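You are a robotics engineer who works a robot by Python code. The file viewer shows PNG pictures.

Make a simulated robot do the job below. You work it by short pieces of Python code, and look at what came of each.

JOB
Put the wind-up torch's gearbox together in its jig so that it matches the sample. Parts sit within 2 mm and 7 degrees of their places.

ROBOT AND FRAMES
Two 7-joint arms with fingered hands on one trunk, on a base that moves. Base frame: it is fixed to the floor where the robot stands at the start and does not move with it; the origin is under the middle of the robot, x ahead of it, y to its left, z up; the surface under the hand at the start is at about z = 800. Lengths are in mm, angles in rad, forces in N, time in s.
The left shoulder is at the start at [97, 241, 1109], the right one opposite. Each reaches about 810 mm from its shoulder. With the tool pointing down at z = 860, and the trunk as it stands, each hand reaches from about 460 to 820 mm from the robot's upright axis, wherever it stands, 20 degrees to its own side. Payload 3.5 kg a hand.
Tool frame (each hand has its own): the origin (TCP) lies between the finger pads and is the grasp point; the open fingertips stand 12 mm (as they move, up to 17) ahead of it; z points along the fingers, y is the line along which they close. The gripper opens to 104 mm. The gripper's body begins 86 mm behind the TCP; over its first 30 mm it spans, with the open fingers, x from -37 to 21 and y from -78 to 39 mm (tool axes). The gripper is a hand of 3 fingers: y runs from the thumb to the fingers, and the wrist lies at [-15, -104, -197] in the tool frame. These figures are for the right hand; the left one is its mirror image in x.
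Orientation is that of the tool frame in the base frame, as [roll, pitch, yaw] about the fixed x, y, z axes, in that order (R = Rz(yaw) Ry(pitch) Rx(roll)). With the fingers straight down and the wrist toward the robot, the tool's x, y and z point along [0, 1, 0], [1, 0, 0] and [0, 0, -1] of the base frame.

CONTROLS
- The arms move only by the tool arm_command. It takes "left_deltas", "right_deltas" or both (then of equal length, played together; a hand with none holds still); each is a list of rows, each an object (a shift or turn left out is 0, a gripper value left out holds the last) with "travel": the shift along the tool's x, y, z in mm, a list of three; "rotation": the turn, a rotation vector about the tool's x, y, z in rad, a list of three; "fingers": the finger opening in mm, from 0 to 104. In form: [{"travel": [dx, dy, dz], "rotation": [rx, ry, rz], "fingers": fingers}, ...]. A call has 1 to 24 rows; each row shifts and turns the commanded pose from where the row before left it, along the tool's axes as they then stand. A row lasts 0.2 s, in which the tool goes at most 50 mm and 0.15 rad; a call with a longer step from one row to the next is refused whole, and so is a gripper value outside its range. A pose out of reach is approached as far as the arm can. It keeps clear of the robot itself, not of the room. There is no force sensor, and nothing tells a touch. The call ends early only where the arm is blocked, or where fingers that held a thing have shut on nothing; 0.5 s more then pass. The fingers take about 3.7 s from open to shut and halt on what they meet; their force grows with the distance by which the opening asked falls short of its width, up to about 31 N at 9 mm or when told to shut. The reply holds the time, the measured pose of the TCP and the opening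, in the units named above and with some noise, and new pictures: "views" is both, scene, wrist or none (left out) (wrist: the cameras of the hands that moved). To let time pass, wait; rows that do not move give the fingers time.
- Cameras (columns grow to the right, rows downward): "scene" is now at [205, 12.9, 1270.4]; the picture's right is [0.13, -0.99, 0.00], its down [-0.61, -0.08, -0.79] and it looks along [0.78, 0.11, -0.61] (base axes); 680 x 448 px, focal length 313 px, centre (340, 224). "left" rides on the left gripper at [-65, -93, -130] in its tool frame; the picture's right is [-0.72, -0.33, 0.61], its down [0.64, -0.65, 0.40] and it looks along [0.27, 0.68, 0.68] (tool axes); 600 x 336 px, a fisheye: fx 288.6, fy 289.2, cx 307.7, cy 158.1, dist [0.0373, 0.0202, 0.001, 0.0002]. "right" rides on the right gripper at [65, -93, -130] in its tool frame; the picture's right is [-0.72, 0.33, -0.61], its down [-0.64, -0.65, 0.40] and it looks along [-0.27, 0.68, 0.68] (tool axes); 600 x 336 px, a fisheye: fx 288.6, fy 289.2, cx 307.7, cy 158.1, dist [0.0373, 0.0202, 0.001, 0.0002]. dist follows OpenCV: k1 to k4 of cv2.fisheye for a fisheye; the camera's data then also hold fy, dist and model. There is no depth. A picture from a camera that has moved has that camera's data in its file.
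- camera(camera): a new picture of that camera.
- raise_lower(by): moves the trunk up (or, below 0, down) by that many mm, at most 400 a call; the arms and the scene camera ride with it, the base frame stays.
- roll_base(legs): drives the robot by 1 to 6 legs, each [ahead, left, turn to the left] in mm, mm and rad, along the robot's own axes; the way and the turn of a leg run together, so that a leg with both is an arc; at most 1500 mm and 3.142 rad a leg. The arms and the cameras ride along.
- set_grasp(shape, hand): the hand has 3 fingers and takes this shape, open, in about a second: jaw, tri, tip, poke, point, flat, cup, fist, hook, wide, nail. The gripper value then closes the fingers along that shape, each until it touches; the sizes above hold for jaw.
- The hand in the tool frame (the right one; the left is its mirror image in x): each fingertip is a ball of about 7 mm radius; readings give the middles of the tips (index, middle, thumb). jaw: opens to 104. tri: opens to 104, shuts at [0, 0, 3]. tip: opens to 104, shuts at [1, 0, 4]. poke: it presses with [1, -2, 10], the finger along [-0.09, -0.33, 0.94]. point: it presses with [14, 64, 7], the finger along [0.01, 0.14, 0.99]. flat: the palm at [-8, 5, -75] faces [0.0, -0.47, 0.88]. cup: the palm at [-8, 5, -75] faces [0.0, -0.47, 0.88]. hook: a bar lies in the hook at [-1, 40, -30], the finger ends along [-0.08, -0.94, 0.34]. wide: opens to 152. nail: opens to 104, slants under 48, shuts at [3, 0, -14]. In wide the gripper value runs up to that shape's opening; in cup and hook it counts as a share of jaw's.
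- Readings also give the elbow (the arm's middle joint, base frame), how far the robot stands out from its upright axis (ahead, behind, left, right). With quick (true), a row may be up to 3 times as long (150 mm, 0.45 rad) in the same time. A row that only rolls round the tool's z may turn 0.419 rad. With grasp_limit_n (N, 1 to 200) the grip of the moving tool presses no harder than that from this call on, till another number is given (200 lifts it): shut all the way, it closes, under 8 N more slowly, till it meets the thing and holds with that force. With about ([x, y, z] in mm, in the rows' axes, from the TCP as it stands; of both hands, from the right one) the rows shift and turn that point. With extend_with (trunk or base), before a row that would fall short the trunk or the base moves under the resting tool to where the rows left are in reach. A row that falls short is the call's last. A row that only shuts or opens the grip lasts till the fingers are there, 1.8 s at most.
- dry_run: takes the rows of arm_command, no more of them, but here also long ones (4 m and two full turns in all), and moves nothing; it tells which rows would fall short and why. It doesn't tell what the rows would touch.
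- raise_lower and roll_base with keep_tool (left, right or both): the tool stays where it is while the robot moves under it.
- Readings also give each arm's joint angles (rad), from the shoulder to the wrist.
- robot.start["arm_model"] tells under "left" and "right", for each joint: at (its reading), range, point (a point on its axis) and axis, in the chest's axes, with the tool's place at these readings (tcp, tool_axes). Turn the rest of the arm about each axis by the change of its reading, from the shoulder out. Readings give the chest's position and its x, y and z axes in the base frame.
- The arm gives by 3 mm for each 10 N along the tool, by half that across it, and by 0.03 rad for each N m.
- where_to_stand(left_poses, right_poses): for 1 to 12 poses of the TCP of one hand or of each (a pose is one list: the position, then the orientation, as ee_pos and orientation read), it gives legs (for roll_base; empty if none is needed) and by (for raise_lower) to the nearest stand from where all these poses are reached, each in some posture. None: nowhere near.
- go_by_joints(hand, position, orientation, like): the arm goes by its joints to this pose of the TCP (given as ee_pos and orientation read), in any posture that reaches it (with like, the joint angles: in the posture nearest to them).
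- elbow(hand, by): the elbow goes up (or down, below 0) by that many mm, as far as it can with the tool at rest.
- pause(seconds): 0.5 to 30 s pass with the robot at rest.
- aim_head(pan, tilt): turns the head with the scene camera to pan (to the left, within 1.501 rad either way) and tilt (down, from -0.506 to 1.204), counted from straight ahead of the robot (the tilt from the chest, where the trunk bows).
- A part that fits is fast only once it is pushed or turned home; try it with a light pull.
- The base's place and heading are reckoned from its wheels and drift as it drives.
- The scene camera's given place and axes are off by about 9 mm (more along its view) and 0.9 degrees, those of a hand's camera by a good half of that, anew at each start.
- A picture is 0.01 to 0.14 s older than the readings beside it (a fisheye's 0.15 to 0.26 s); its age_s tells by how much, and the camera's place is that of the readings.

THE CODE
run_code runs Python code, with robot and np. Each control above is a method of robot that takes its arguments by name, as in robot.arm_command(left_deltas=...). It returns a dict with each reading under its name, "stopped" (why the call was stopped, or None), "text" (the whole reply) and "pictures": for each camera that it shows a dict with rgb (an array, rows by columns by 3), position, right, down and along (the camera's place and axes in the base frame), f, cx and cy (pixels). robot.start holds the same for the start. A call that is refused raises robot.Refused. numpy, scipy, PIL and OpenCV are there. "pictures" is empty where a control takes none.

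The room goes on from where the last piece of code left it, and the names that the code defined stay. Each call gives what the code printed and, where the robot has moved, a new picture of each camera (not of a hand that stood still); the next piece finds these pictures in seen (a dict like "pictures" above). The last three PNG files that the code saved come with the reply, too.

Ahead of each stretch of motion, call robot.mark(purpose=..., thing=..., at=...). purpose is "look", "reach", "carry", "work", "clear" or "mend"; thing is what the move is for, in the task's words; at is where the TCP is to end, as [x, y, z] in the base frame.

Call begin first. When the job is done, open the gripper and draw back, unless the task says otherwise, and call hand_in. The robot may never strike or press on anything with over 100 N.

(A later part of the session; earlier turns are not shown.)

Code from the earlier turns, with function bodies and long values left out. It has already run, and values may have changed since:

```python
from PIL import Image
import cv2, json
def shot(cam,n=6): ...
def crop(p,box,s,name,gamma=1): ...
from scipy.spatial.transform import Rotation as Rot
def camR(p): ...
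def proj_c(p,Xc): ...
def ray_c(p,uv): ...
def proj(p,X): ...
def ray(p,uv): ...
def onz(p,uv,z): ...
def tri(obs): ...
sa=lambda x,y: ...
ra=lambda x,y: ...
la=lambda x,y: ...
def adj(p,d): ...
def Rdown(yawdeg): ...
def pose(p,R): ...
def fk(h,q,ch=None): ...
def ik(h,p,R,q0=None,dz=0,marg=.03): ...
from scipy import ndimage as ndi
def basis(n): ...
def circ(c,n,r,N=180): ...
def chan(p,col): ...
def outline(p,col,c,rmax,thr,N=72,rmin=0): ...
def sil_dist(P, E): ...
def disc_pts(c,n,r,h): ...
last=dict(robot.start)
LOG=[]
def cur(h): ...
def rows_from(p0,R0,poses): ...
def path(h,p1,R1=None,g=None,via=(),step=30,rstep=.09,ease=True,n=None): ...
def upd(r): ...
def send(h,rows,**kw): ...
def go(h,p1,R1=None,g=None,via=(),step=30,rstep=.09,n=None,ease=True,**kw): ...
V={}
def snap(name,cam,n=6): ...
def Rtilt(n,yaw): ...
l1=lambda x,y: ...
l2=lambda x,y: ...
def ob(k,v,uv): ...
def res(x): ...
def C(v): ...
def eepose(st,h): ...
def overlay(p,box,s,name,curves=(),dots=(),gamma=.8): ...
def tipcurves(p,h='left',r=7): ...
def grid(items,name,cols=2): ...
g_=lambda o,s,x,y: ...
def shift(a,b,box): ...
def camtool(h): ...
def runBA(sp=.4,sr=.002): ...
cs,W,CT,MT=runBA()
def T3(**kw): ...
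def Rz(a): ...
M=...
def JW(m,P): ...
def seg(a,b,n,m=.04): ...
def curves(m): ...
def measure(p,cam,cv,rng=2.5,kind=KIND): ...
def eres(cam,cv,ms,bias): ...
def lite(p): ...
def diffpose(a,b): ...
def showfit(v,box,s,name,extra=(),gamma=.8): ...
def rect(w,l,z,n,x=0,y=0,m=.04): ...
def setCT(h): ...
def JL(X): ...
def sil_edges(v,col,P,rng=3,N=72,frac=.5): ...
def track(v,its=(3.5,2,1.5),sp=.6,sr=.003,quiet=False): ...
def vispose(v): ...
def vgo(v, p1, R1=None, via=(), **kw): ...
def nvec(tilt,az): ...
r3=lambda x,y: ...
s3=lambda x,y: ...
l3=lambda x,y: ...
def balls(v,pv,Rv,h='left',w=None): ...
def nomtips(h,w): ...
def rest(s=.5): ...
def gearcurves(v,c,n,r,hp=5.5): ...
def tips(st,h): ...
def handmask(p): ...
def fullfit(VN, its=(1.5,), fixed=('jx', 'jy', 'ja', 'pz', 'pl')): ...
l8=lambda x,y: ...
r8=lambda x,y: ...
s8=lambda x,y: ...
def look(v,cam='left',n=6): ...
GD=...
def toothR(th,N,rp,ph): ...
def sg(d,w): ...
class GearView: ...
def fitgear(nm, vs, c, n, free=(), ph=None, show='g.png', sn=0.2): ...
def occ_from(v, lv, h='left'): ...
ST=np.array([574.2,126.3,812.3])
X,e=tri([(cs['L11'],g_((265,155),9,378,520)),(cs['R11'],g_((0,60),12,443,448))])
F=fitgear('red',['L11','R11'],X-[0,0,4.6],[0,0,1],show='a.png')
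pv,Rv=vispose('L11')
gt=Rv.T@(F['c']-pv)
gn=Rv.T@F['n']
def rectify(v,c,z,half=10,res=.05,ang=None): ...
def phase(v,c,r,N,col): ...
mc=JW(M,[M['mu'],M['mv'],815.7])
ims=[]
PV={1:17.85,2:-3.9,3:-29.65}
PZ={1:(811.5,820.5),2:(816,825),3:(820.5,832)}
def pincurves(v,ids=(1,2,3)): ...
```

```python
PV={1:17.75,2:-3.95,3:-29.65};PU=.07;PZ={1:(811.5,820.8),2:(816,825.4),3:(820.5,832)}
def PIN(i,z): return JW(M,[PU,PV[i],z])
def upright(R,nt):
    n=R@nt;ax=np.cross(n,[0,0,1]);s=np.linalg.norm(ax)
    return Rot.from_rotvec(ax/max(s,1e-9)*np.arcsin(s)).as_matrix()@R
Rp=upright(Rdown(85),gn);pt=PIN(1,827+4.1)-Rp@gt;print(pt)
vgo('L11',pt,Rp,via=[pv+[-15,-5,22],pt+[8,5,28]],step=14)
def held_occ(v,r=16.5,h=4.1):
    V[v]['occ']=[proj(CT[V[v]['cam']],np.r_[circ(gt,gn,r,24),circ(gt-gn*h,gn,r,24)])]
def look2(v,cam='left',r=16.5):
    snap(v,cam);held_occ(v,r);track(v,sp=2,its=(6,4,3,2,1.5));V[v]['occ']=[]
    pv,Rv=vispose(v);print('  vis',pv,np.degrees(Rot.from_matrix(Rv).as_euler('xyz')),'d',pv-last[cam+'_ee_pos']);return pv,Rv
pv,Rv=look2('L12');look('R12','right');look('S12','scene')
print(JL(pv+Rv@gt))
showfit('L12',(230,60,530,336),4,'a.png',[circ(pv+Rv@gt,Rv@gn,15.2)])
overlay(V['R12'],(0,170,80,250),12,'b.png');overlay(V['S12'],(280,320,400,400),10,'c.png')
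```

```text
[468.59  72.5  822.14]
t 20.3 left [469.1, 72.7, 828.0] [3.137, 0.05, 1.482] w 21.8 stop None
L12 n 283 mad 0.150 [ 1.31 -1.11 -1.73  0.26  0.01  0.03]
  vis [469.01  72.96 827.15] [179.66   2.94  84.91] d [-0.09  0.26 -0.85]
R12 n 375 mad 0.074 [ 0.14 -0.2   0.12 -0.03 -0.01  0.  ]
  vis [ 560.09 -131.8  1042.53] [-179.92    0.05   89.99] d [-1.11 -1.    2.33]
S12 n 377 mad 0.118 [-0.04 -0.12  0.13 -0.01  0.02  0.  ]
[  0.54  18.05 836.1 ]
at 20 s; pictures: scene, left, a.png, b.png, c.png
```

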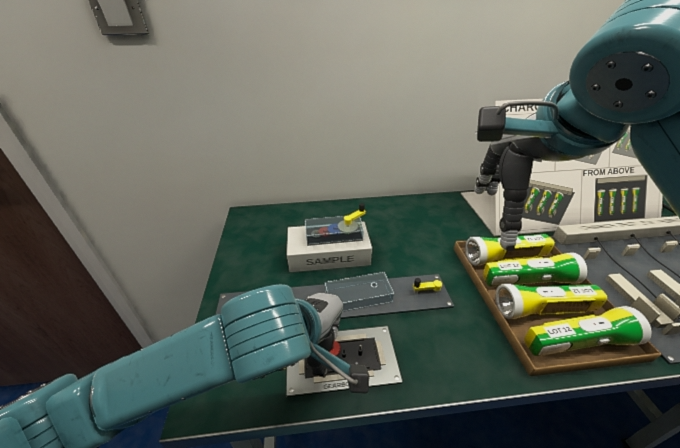

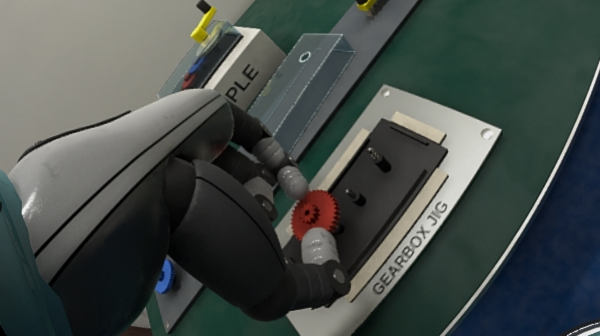

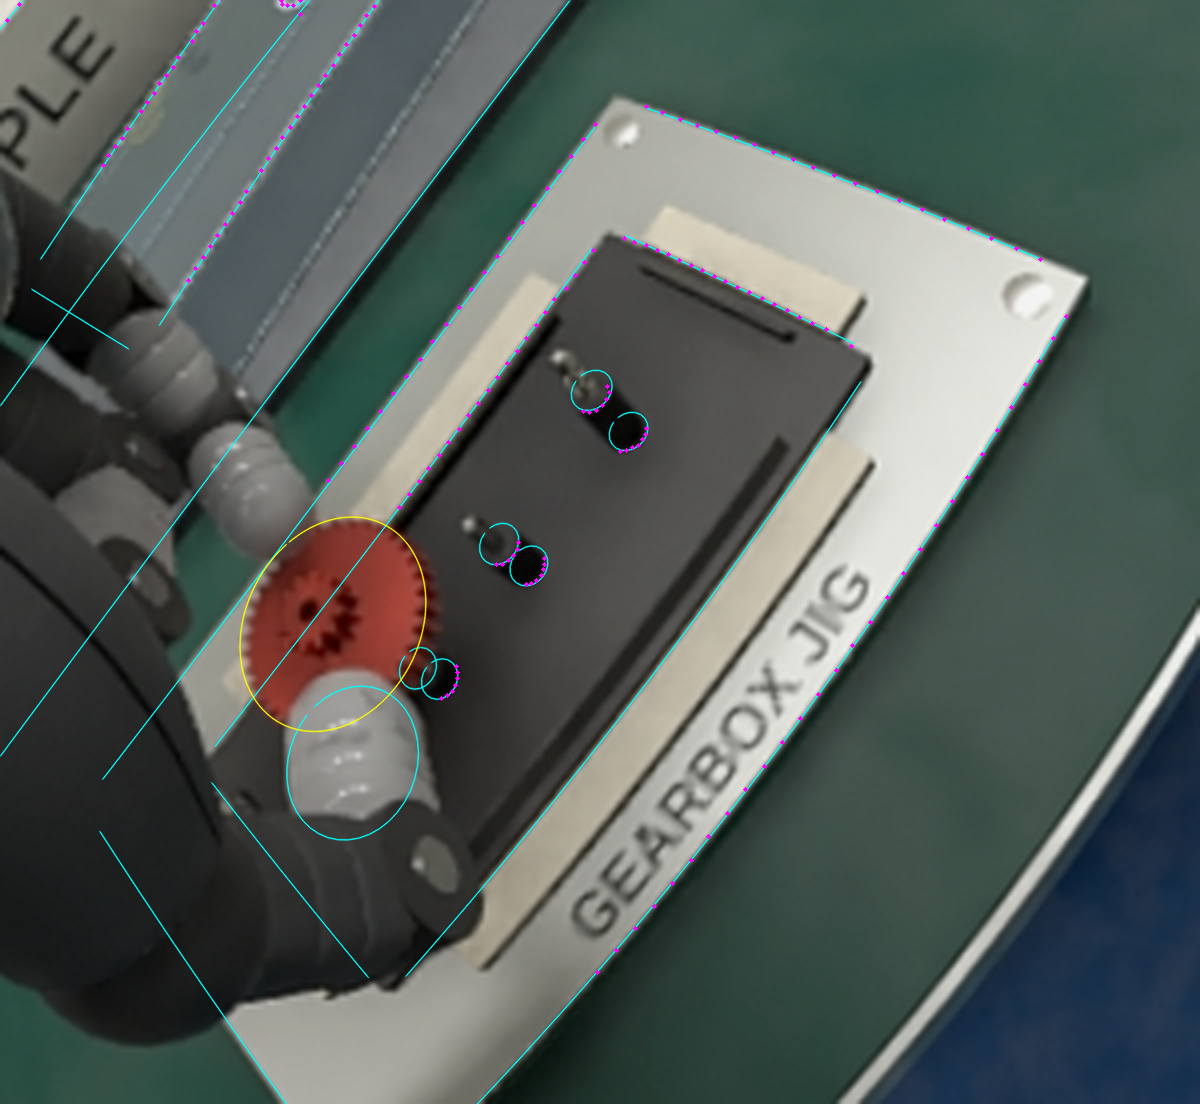

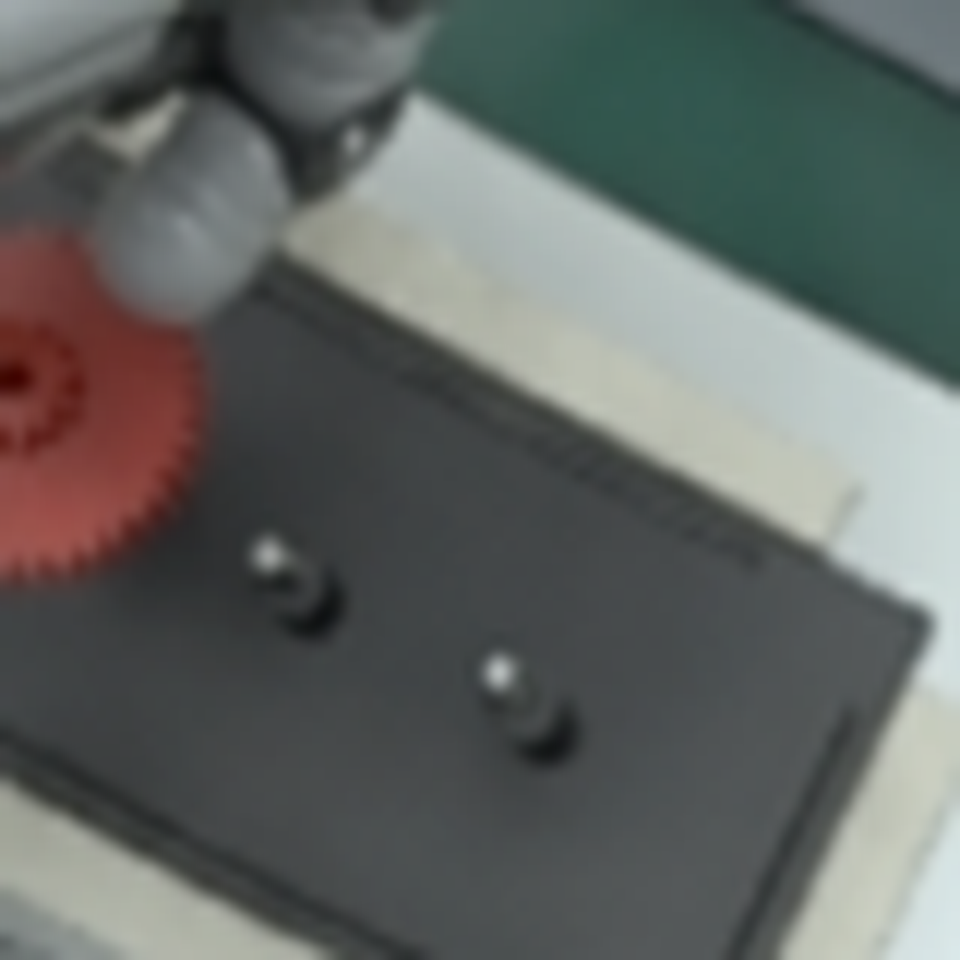

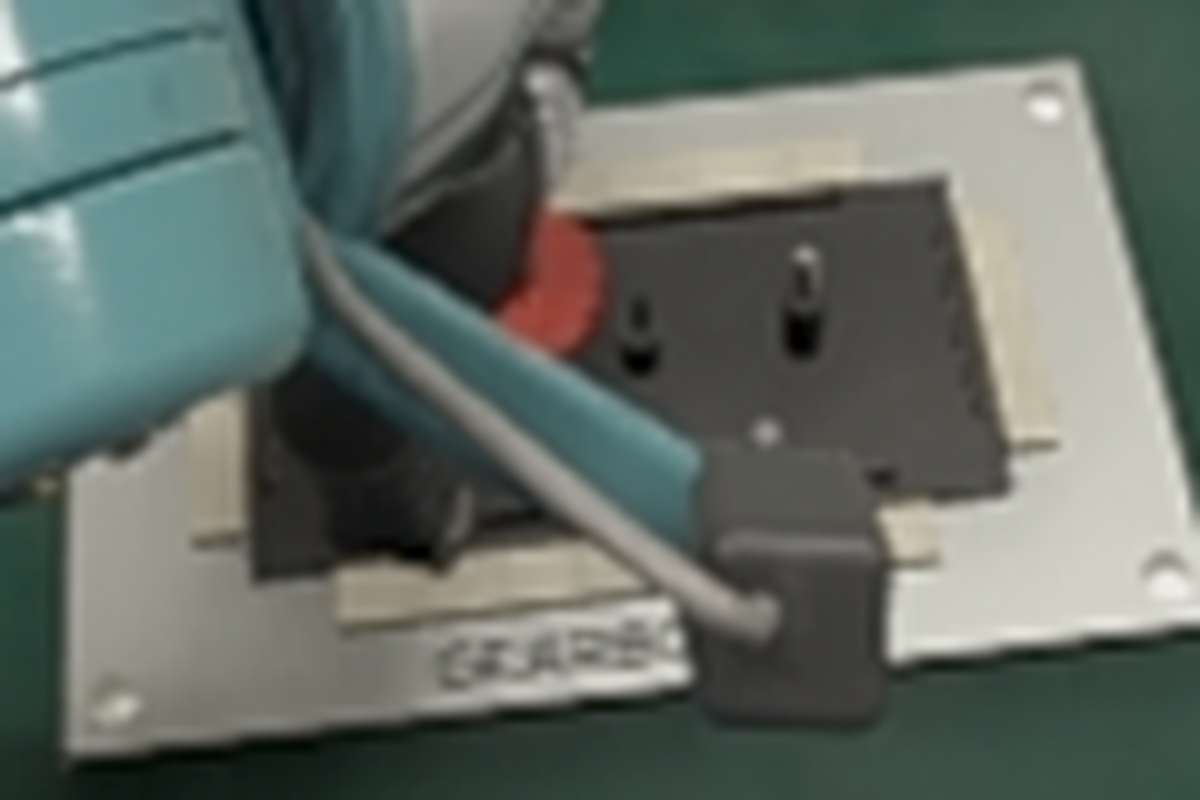

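```python
held_occ('L12')
fullfit(['S0','R0','L0','L1','L2','L3','L4','L7','L8','L9','L11','R8','R11','L12','R12']);V['L12']['occ']=[]
occ_from('R12','L12');pv,Rv=vispose('L12')
F=fitgear('red',['L12','R12'],pv+Rv@gt,Rv@gn,show='a.png');F1=fitgear('red',['L12'],F['c'],F['n'],ph=F['ph'],show=None)
print(JL(F['c']),JL(F1['c']),JL(pv+Rv@gt),Rv.T@(F['c']-pv),Rv.T@F['n'])
overlay(V['L12'],(320,135,410,245),10,'b.png',pincurves('L12'),gamma=.55)
overlay(V['R12'],(0,185,60,245),16,'c.png',pincurves('R12')+[proj(cs['R12'],circ(F['c'],F['n'],15.3))],gamma=.55)
```

```text
S0 487 mad 0.105 [ 0.06 -0.32 -0.09 -0.03 -0.01 -0.01] 
R0 402 mad 0.061 [ 0.27 -0.15  0.14 -0.01 -0.04 -0.01] (array([-0.71, -1.12,  2.39]), array([0.02, 0.08, 0.01]))
L0 402 mad 0.080 [-0.69 -0.03  0.23 -0.02  0.08  0.  ] (array([ 0.79,  1.1 , -2.16]), array([-0.11,  0.06, -0.07]))
L1 476 mad 0.082 [-0.36  0.02  0.12 -0.01  0.06 -0.02] (array([ 0.46,  1.93, -1.79]), array([-0.05,  0.14,  0.02]))
L2 401 mad 0.089 [-0.13  0.11  0.06  0.01  0.02 -0.03] (array([ 0.81,  0.15, -2.26]), array([-0.1 ,  0.11, -0.04]))
L3 355 mad 0.084 [-0.08  0.12  0.06  0.02  0.02 -0.04] (array([ 1.97,  0.8 , -2.15]), array([-0.17,  0.08,  0.09]))
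L4 336 mad 0.103 [-0.09  0.12  0.05  0.01  0.03 -0.04] (array([ 0.86, -0.26, -2.68]), array([-0.01,  0.35, -0.1 ]))
L7 305 mad 0.101 [-0.08 -0.01  0.07 -0.01  0.02 -0.01] (array([ 0.84, -1.11, -3.97]), array([-0.02, -0.12, -0.01]))
L8 298 mad 0.106 [-0.09 -0.03  0.05 -0.01  0.02 -0.  ] (array([ 0.53, -1.83, -2.62]), array([-0.  , -0.07, -0.03]))
L9 184 mad 0.110 [-0.12 -0.03  0.02 -0.02  0.04 -0.  ] (array([-0.04,  0.75, -2.97]), array([-0.14, -0.08, -0.16]))
L11 237 mad 0.098 [-0.08  0.03  0.05  0.    0.03 -0.01] (array([ 1.3 , -1.34, -5.24]), array([-0.02, -0.12,  0.03]))
R8 384 mad 0.073 [ 0.32 -0.17  0.19 -0.01 -0.05 -0.01] (array([-0.75, -1.07,  2.48]), array([0.02, 0.08, 0.01]))
R11 384 mad 0.073 [ 0.26 -0.21  0.15 -0.02 -0.04 -0.02] (array([-0.55, -0.93,  2.65]), array([-0.02,  0.11,  0.02]))
L12 283 mad 0.118 [-0.   -0.08 -0.   -0.01  0.02 -0.02] (array([-0.1 ,  0.19, -0.86]), array([-0.1 , -0.05,  0.02]))
R12 374 mad 0.063 [ 0.3  -0.12  0.17 -0.01 -0.04 -0.01] (array([-0.88, -1.11,  2.36]), array([ 0.02,  0.08, -0.  ]))
{'jx': 473.01, 'jy': 54.0, 'ja': 14.24, 'pw': 47.85, 'pl': 85.22, 'pz': 801.72, 'bx': 0.08, 'by': -0.11, 'bw': 27.9, 'bl': 59.01, 'bz': 805.48, 'tx': 585.25, 'ty': 82.27, 'ta': 14.23, 'tw': 40.19, 'tl': 216.03, 'tz': 801.61, 'mu': 0.13, 'mv': 36.3, 'mz': 811.2, 'mr': 12.05, 'v1': 18.18, 'v2': -4.12, 'v3': -30.06, 'u1': 0.28, 'u2': 0.1, 'u3': 0.06, 'z1': 812.08, 'z2': 815.79, 'z3': 820.29, 'br': 3.24, 'cx': 599.25, 'cy': 38.95, 'ca': 20.48, 'cw': 27.1, 'cl': 58.26, 'cz': 826.22, 'cb': 804.5, 'hv': -29.99, 'hr': 5.3, 'kx': 712.64, 'ky': 114.71, 'ka': 14.13, 'kw': 44.97, 'kl': 85.29, 'kz': 844.95, 'e0': 0.28, 'e1': 0.22, 'e2': 0.23}
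red ['L12', 'R12'] c [469.36  71.71 835.5 ] tilt [1.32 0.69] ph [ 9.06 21.59] {} rms 3.80
red ['L12'] c [469.62  71.83 835.16] tilt [1.16 0.59] ph [ 9.12 21.64] {} rms 4.14
[  0.82  18.07 835.5 ] [  1.1   18.12 835.16] [  0.52  17.98 836.1 ] [-1.57  0.51 -8.28] [-0.04  0.03 -1.  ]
at 20 s; pictures: a.png, b.png, c.png
```

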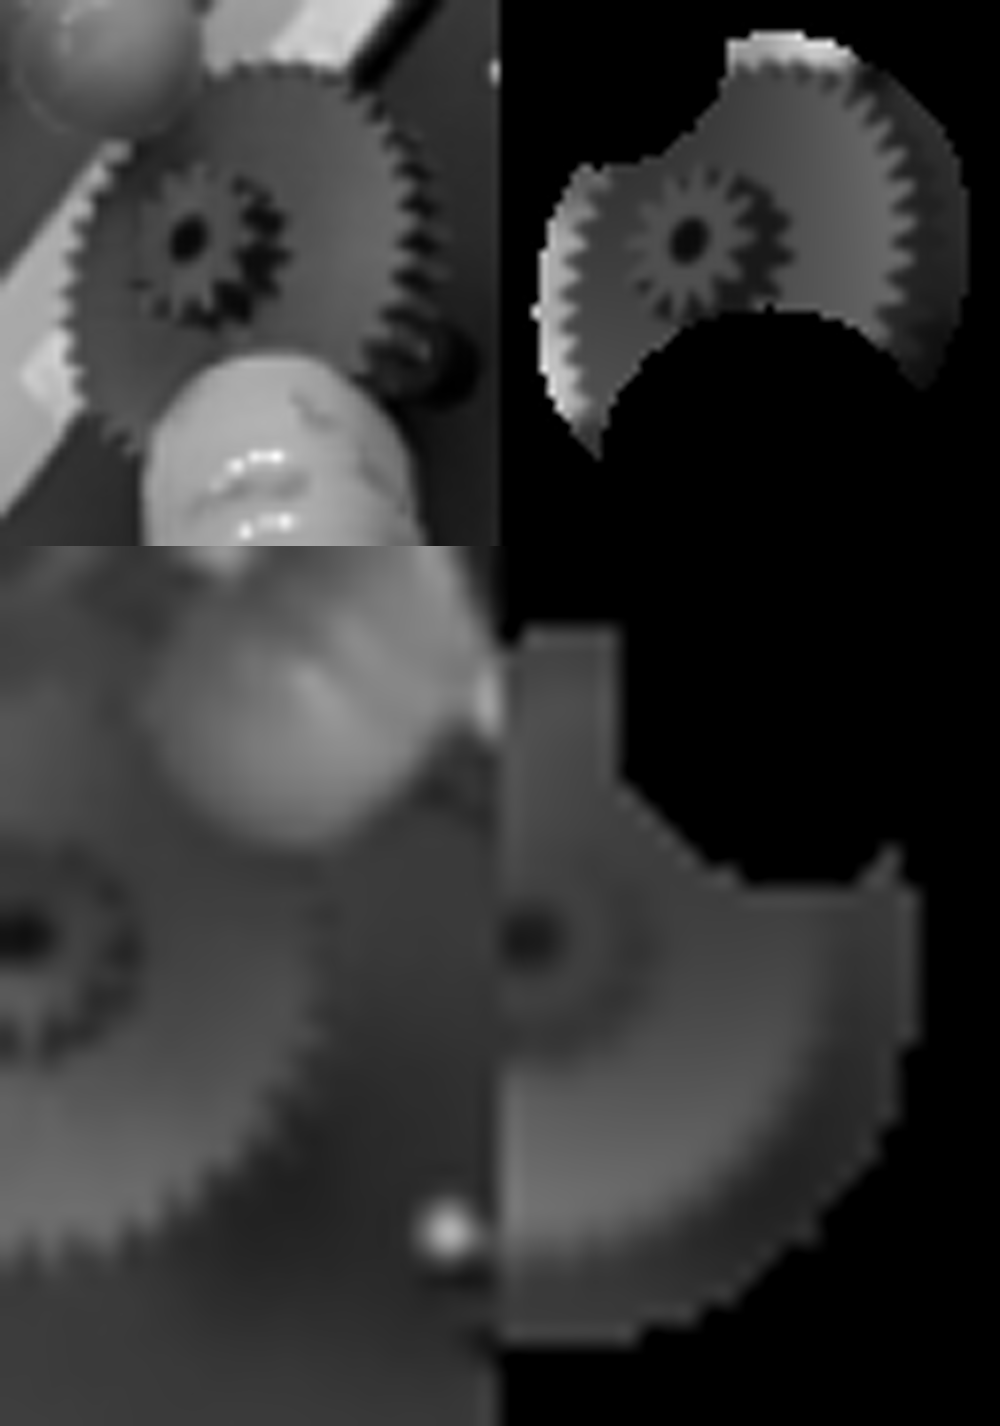

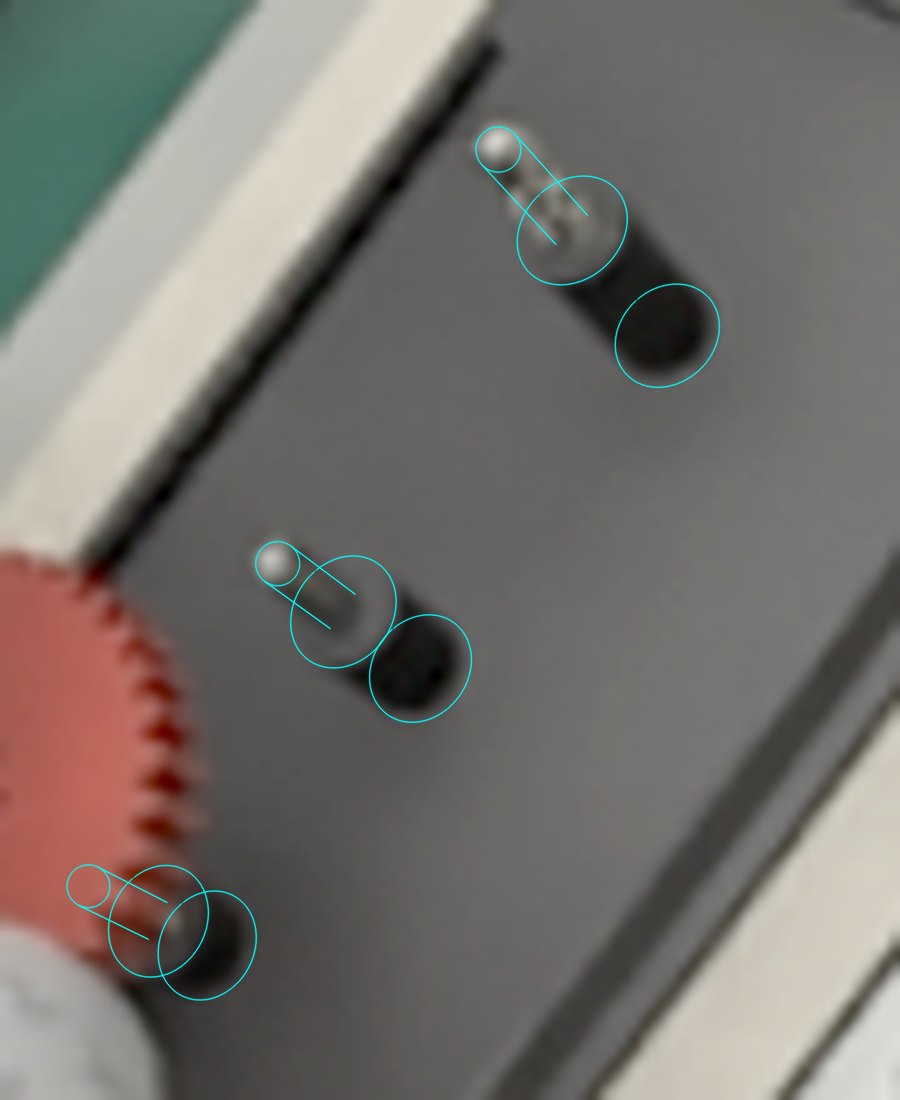

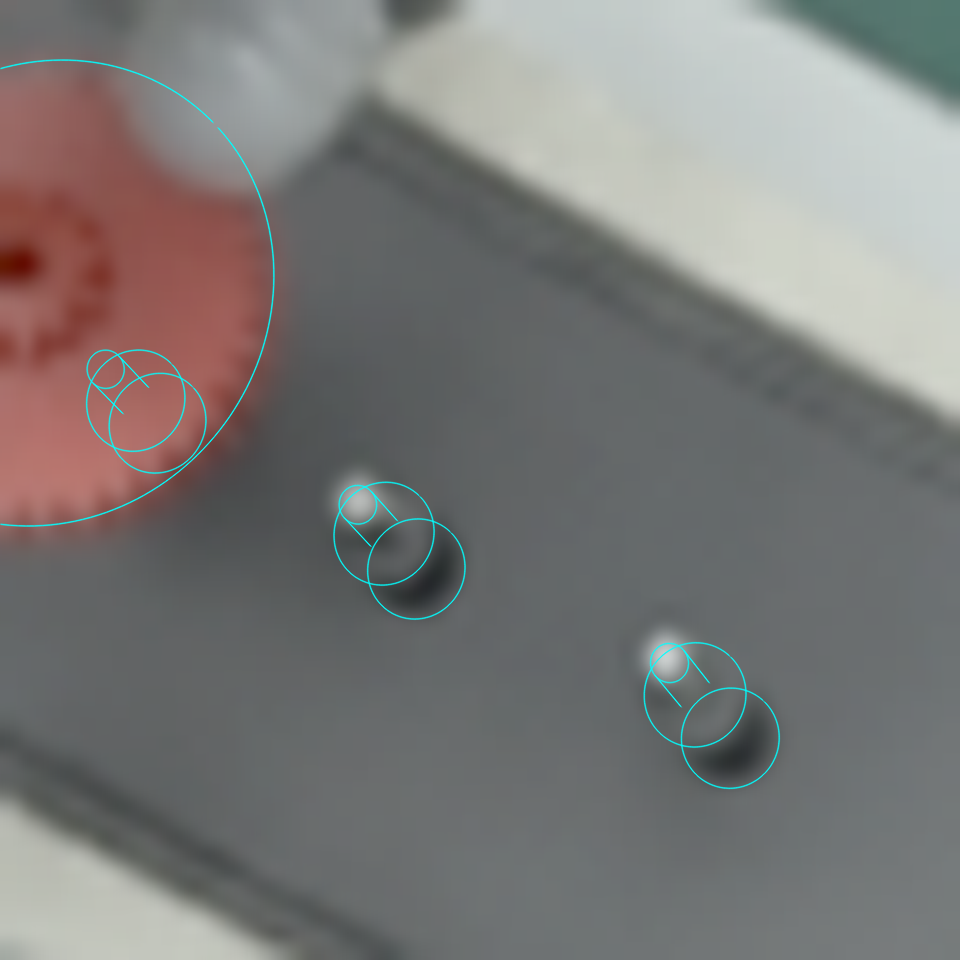

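```python
gt=(gt+Rv.T@(F['c']-pv))/2;gn=.65*gn+.35*Rv.T@F['n'];gn/=np.linalg.norm(gn)
def shift_tool(v,d,n=2,h=None,tail=0,g=None,**kw):
    h=V[v]['cam'];pv,Rv=vispose(v);t=Rv.T@np.array(d,float)/n
    rows=[{'travel':[float(a) for a in t]} for i in range(n)]+[{'travel':[0,0,0]}]*tail
    return send(h,rows,**kw)
def blob(v,uv,r=3.5,sign=-1):
    im=chan(V[v],'lum');uv=np.array(uv,float)
    for i in range(4):
        X,Y=np.meshgrid(np.arange(-r,r+.01,.25),np.arange(-r,r+.01,.25));w=sign*ndi.map_coordinates(im,[Y+uv[1],X+uv[0]],order=1);m=np.hypot(X,Y)<=r
        w=np.clip(w-(np.median(w[m&(np.hypot(X,Y)>r-1)])*.6+.4*w[m].max()),0,None)*m;uv=uv+[(w*X).sum()/w.sum(),(w*Y).sum()/w.sum()]
    return uv
h0=blob('L11',g_((265,155),9,378,520));print(h0,blob('L12',h0))
shift_tool('L12',PIN(1,826.6)-(pv+Rv@gt),3,tail=1)
pv,Rv=look2('L13');print(JL(pv+Rv@gt),np.degrees(Rv@gn)[:2],blob('L13',h0))
look('R13','right');occ_from('R13','L13');F=fitgear('red',['L13','R13'],pv+Rv@gt,Rv@gn,ph=F['ph'],show='a.png');print(JL(F['c']))
```

```text
[306.55 212.32] [306.56 212.3 ]
t 21.5 left [467.1, 72.3, 818.8] [3.137, 0.05, 1.482] w 21.7 stop None
L13 n 277 mad 0.108 [ 1.98 -0.33  0.12  0.14 -0.13 -0.02]
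  vis [467.48  71.55 816.02] [179.74   2.84  84.97] d [ 0.38 -0.75 -2.78]
[ -1.13  17.08 824.68] [ 0.38 -0.08] [306.55 212.31]
R13 n 371 mad 0.063 [ 0.19 -0.41  0.19 -0.04 -0.03 -0.  ]
  vis [ 560.26 -131.79 1042.56] [-179.91    0.04   90.  ] d [-0.84 -0.99  2.36]
red ['L13', 'R13'] c [467.37  70.05 825.18] tilt [0.78 0.26] ph [ 9.05 21.  ] {} rms 5.94
[ -1.52  16.95 825.18]
at 22 s; pictures: scene, left, a.png
```

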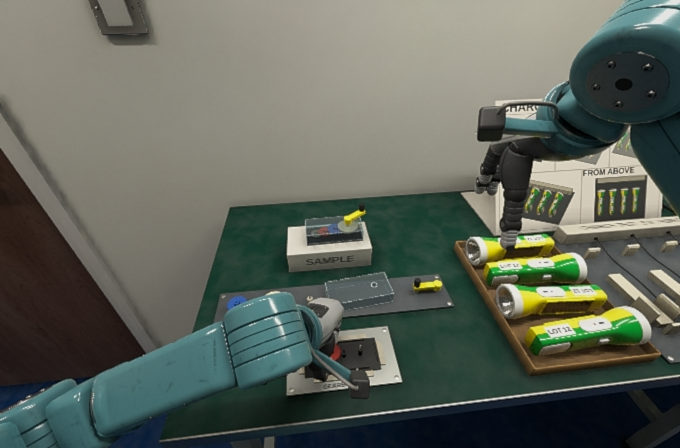

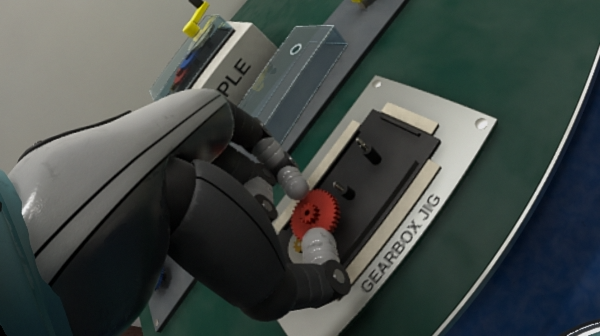

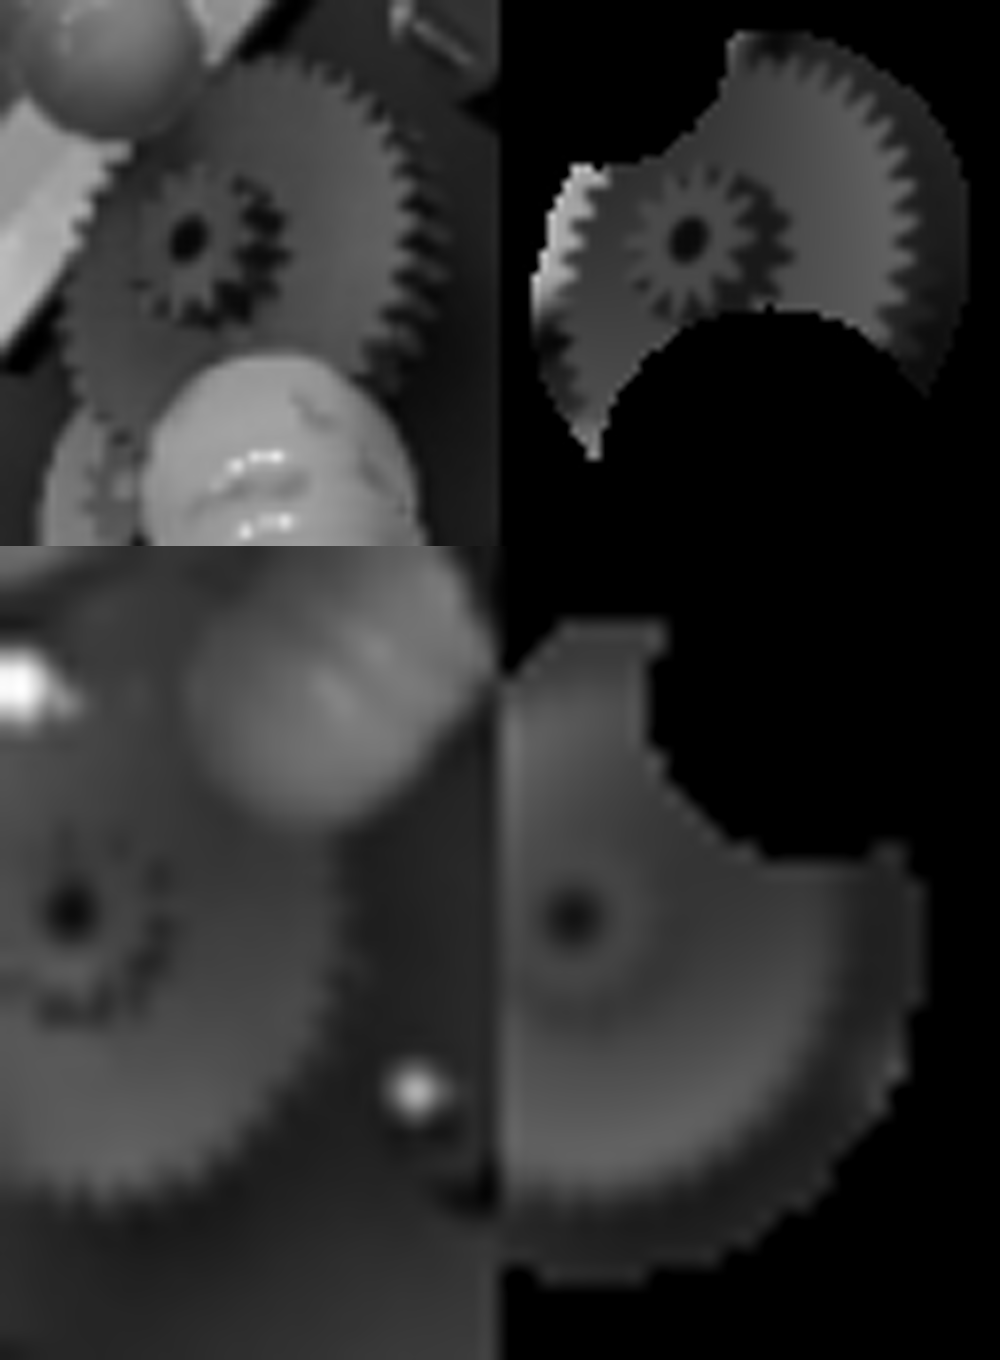

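```python
r=rest();print(r['left_ee_pos'],r['left_joint angles'],LOG[-2]['left_joint angles'],LOG[-3]['left_joint angles'])
print([(l['chest position'],l['robot x, y, heading'],l['left_elbow']) for l in LOG[-4:]])
pv,Rv=look2('L14');print(JL(pv+Rv@gt),blob('L14',h0))
```

```text
[467.0, 72.3, 818.8] [0.895, 0.443, -0.983, 2.199, 0.323, -1.749, 1.068] [0.895, 0.443, -0.984, 2.199, 0.323, -1.749, 1.068] [0.913, 0.44, -0.97, 2.208, 0.344, -1.773, 1.066]
[([76.0, -0.4, 1114.1], [0.2, -1.9, 0.002], [300.8, 381.1, 933.5]), ([76.2, -0.4, 1113.7], [0.2, -1.9, 0.002], [290.7, 345.7, 904.2]), ([76.1, -0.4, 1113.7], [0.2, -1.9, 0.002], [288.2, 347.9, 902.1]), ([76.1, -0.4, 1113.7], [0.2, -1.9, 0.002], [287.7, 350.0, 899.8])]
L14 n 278 mad 0.103 [ 2.47 -0.35  0.11  0.11 -0.11 -0.02]
  vis [467.18  71.15 815.77] [179.78   2.86  84.98] d [ 0.18 -1.15 -3.03]
[ -1.52  16.77 824.42] [306.93 213.18]
at 22 s; pictures: scene
```

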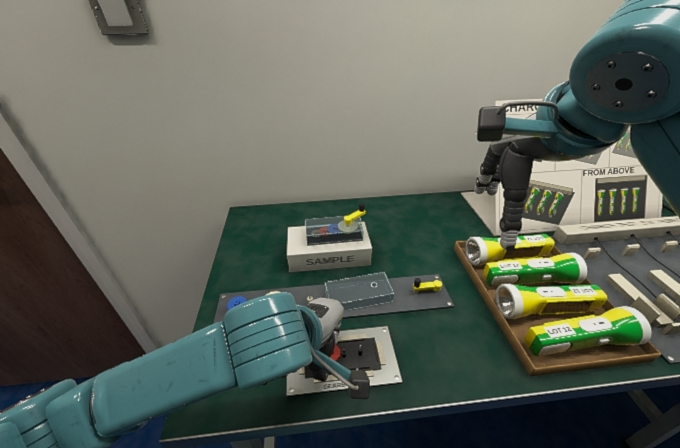

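```python
print(last['left_gripper_width'],last['left_fingertips'])
look('R14','right');occ_from('R14','L14');F=fitgear('red',['L14','R14'],pv+Rv@gt,Rv@gn,ph=F['ph'],show='a.png');print(JL(F['c']),Rv.T@(F['c']-pv),Rv.T@F['n'])
grid([(V[v],(270,160,370,280),6,.7) for v in('L13','L14')],'b.png')
```

```text
21.6 [[-3.4, 17.1, -14.5], [8.6, -1.5, -57.3], [-1.6, -19.6, -14.6]]
R14 n 371 mad 0.066 [ 0.37 -0.35  0.27 -0.04 -0.04  0.  ]
  vis [ 560.24 -131.88 1042.58] [-179.91    0.04   90.  ] d [-0.86 -1.08  2.38]
red ['L14', 'R14'] c [466.59  69.9  824.76] tilt [ 0.25 -0.4 ] ph [ 7.81 19.62] {} rms 5.38
[ -2.31  17.   824.76] [-1.74 -0.44 -8.92] [-0.06  0.01 -1.  ]
at 22 s; pictures: a.png, b.png
```

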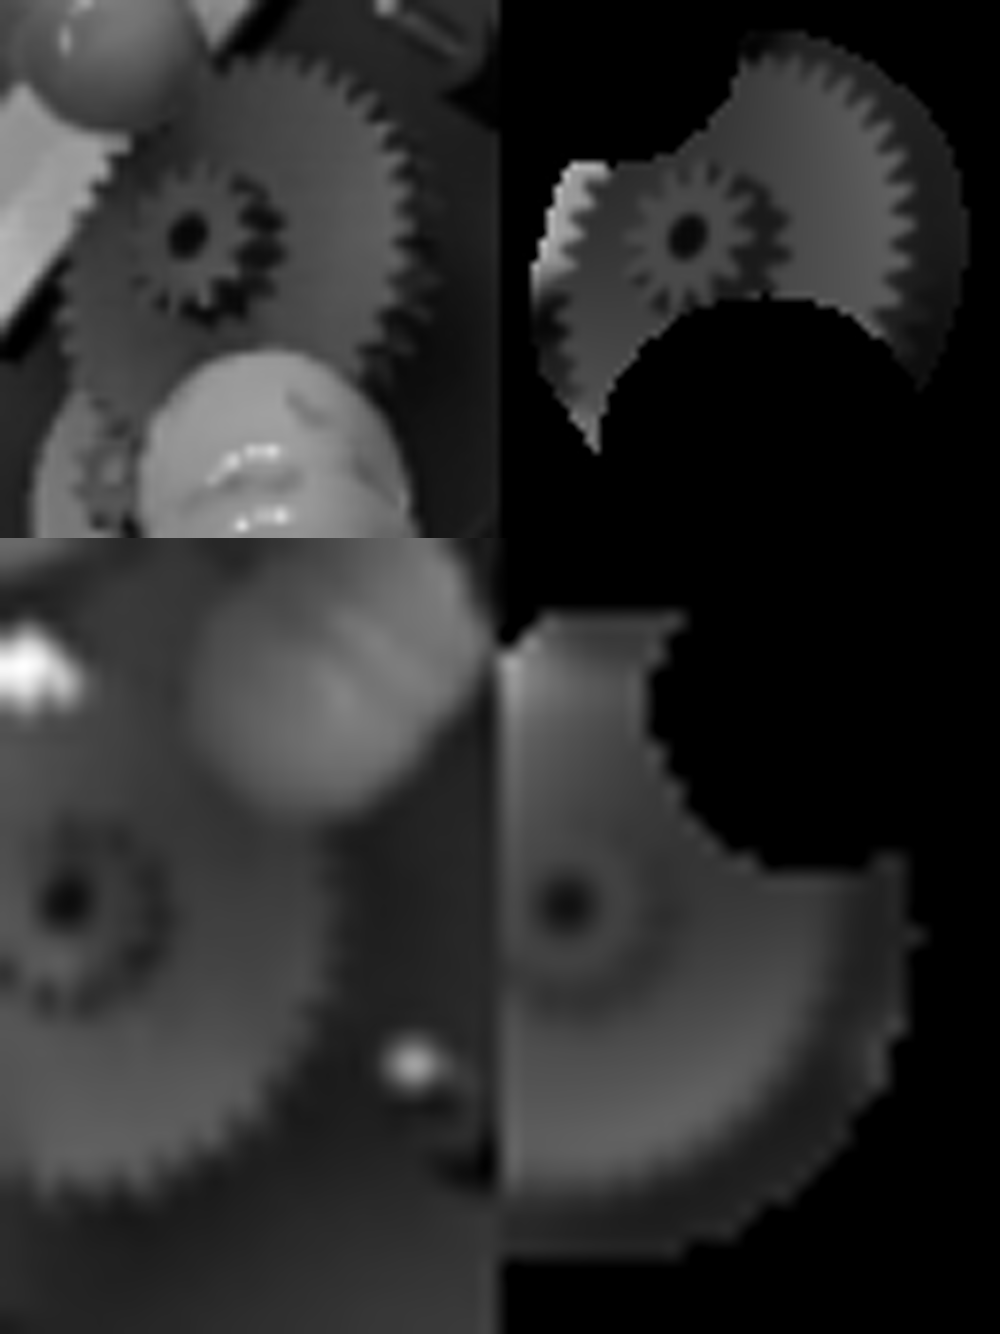

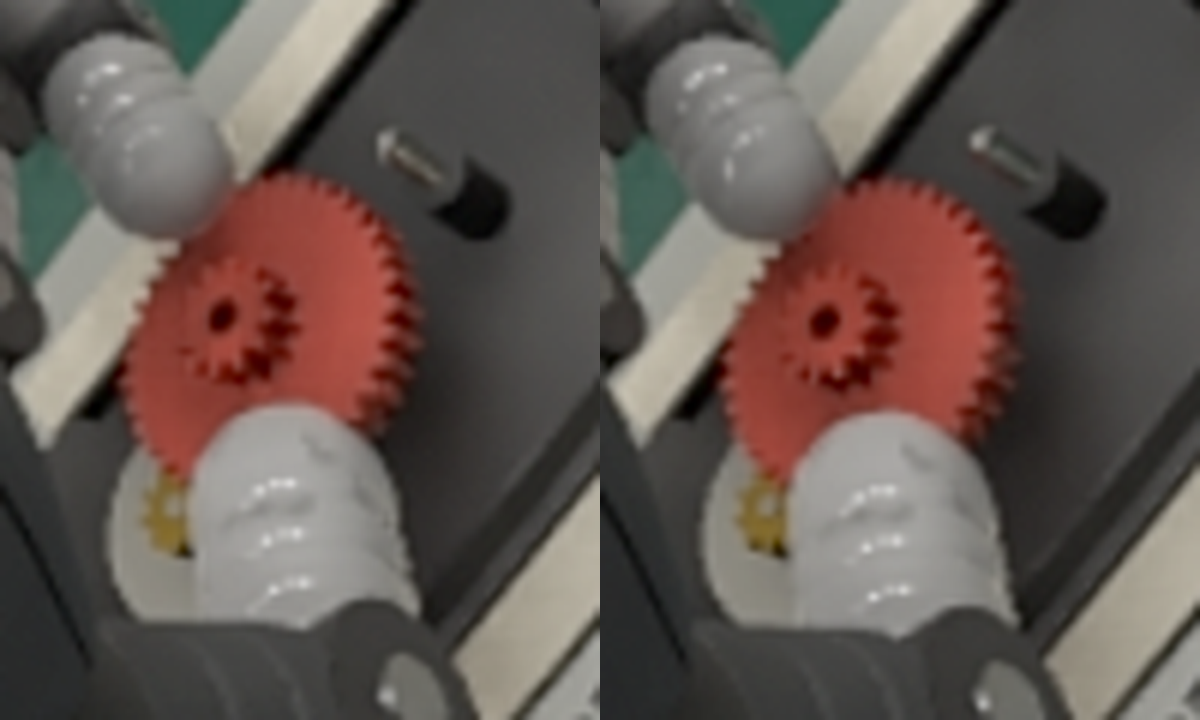

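```python
gt=np.array([-1.7,-.35,-8.8]);h0=blob('L14',h0)
def gear_now(v,nm='red',rv=None):
    # gear's upper-face middle from the hole's shift at fixed height in the hand, and from the stereo fit
    global F
    pv,Rv=vispose(v);h=blob(v,h0);z=gt[2]-GD[nm]['hp'];d=onz(CT['left'],h,z)[0]-onz(CT['left'],h0,z)[0];c=pv+Rv@(gt+d)
    print('  hole shift',h-h0,'gear',JL(c))
    if rv:
        look(rv,'right');occ_from(rv,v);F=fitgear(nm,[v,rv],c,Rv@gn,ph=F['ph'],show=None);print('  stereo',JL(F['c']),Rv.T@(F['c']-pv));c=(c+F['c'])/2
    return c
shift_tool('L14',PIN(1,825.4)-(pv+Rv@gt),1,tail=2)
pv,Rv=look2('L15');c=gear_now('L15',rv='R15');print(JL(c),last['left_elbow'])
```

```text
t 22.7 left [470.0, 72.9, 822.1] [3.139, 0.05, 1.483] w 21.6 stop None
L15 n 269 mad 0.099 [ 3.2  -0.39  0.22  0.1   0.01 -0.04]
  vis [469.02  72.48 816.73] [179.78   2.94  84.94] d [-0.98 -0.42 -5.37]
  hole shift [-0.02  0.03] gear [ -0.1   17.87 825.6 ]
R15 n 371 mad 0.064 [ 0.26 -0.5   0.25 -0.04 -0.04 -0.  ]
  vis [ 560.28 -131.79 1042.58] [-179.9     0.04   90.  ] d [-0.82 -0.99  2.38]
red ['L15', 'R15'] c [468.41  71.21 825.68] tilt [0.66 0.31] ph [ 7.52 19.78] {} rms 5.05
  stereo [ -0.22  17.82 825.68] [-1.78 -0.46 -8.87]
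[ -0.16  17.84 825.64] [286.9, 348.9, 901.8]
at 23 s; pictures: scene
```

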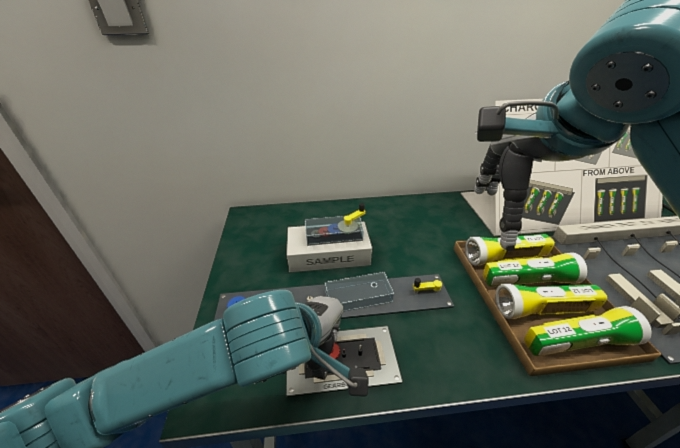

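```python
shift_tool('L15',PIN(1,821.6)-c,3,tail=2)
pv,Rv=look2('L16');c=gear_now('L16',rv='R16');print(JL(c),last['left_elbow'],last['left_fingertips'])
grid([(V[v],(270,160,370,280),6,.7) for v in('L15','L16')],'b.png')
```

```text
t 23.8 left [470.8, 73.1, 816.8] [3.139, 0.05, 1.483] w 21.6 stop None
L16 n 271 mad 0.112 [ 3.31  0.68 -0.79  0.12 -0.07  0.04]
  vis [470.13  72.42 813.54] [179.73   2.88  84.98] d [-0.67 -0.68 -3.26]
  hole shift [-0.01  0.05] gear [  0.94  17.54 822.41]
R16 n 371 mad 0.073 [ 0.58 -0.49  0.25 -0.06 -0.07 -0.02]
  vis [ 560.39 -131.91 1042.71] [-179.86    0.04   90.01] d [-0.81 -1.11  2.51]
red ['L16', 'R16'] c [469.54  71.2  822.44] tilt [ 0.24 -0.16] ph [ 7.64 19.8 ] {} rms 5.29
  stereo [  0.86  17.53 822.44] [-1.72 -0.44 -8.83]
[  0.9   17.53 822.42] [284.1, 350.4, 897.6] [[-3.4, 17.1, -14.5], [8.6, -1.5, -57.3], [-1.6, -19.6, -14.6]]
at 24 s; pictures: scene, left, b.png
```

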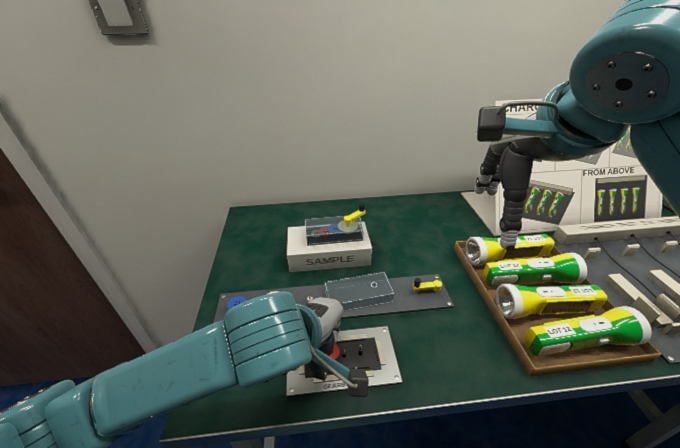

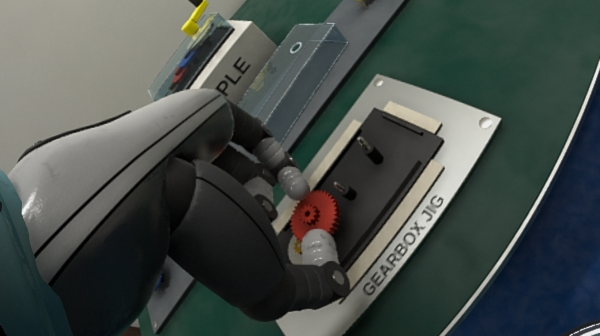

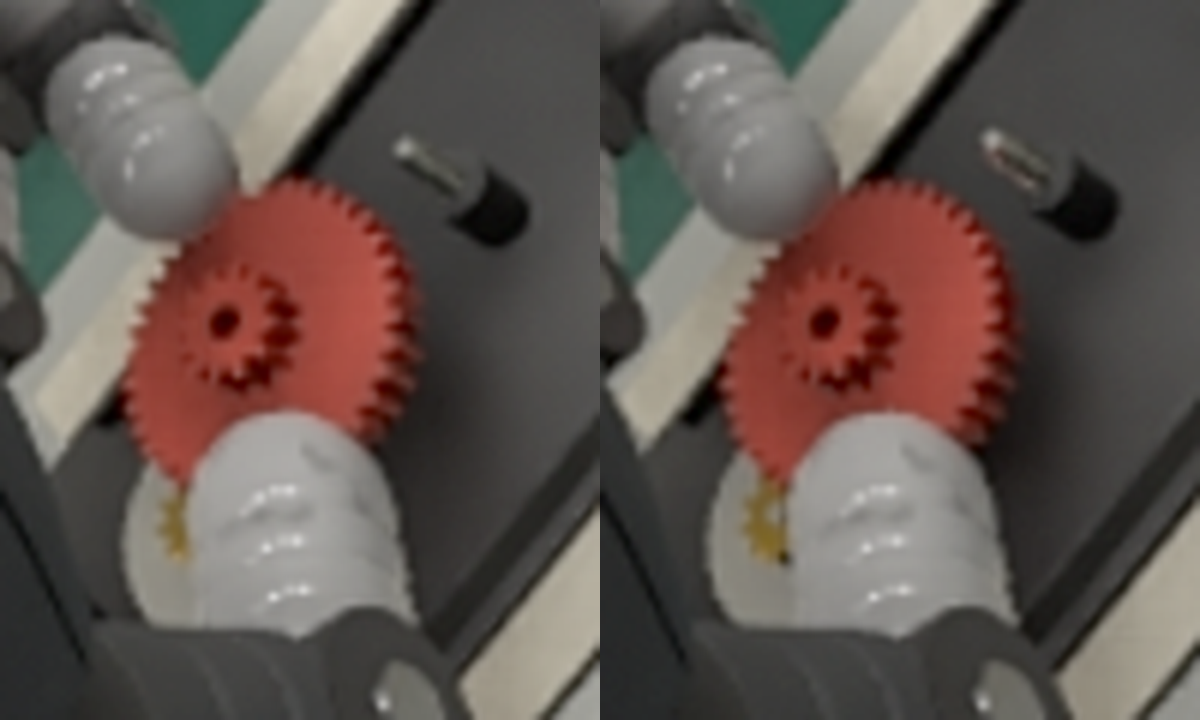

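```python
def shifts(v,ds,tail=2,**kw):
    h=V[v]['cam'];pv,Rv=vispose(v)
    return send(h,[{'travel':[float(a) for a in Rv.T@np.array(d,float)]} for d in ds]+[{'travel':[0,0,0]}]*tail,**kw)
d=PIN(1,816.4)-c
shifts('L16',[[d[0]*.8,d[1]*.8,-1]]+[[0,0,(d[2]+1)/3]]*3)
pv,Rv=look2('L17');c=gear_now('L17',rv='R17');print(JL(c),last['left_fingertips'])
grid([(V['L17'],(270,160,370,280),6,.7),(V['R17'],(0,185,50,245),12,.7)],'b.png')
```

```text
t 25.1 left [469.0, 72.2, 810.2] [3.139, 0.05, 1.483] w 21.6 stop None
L17 n 263 mad 0.096 [ 3.53 -0.78 -0.14  0.13  0.04  0.05]
  vis [468.55  72.23 806.6 ] [179.84   2.9   84.94] d [-0.45  0.03 -3.6 ]
  hole shift [-1.13  1.46] gear [ -0.56  18.72 815.43]
R17 n 368 mad 0.062 [ 0.18 -0.28  0.29 -0.02 -0.03  0.01]
  vis [ 560.27 -131.87 1042.44] [-179.92    0.03   90.  ] d [-0.93 -1.07  2.24]
red ['L17', 'R17'] c [468.02  71.06 815.55] tilt [-0.75 -0.59] ph [ 7.64 19.63] {} rms 5.98
  stereo [ -0.64  17.77 815.55] [-1.67 -0.4  -8.87]
[ -0.6   18.24 815.49] [[-3.4, 17.1, -14.5], [8.6, -1.5, -57.3], [-1.6, -19.6, -14.6]]
at 25 s; pictures: scene, left, b.png
```

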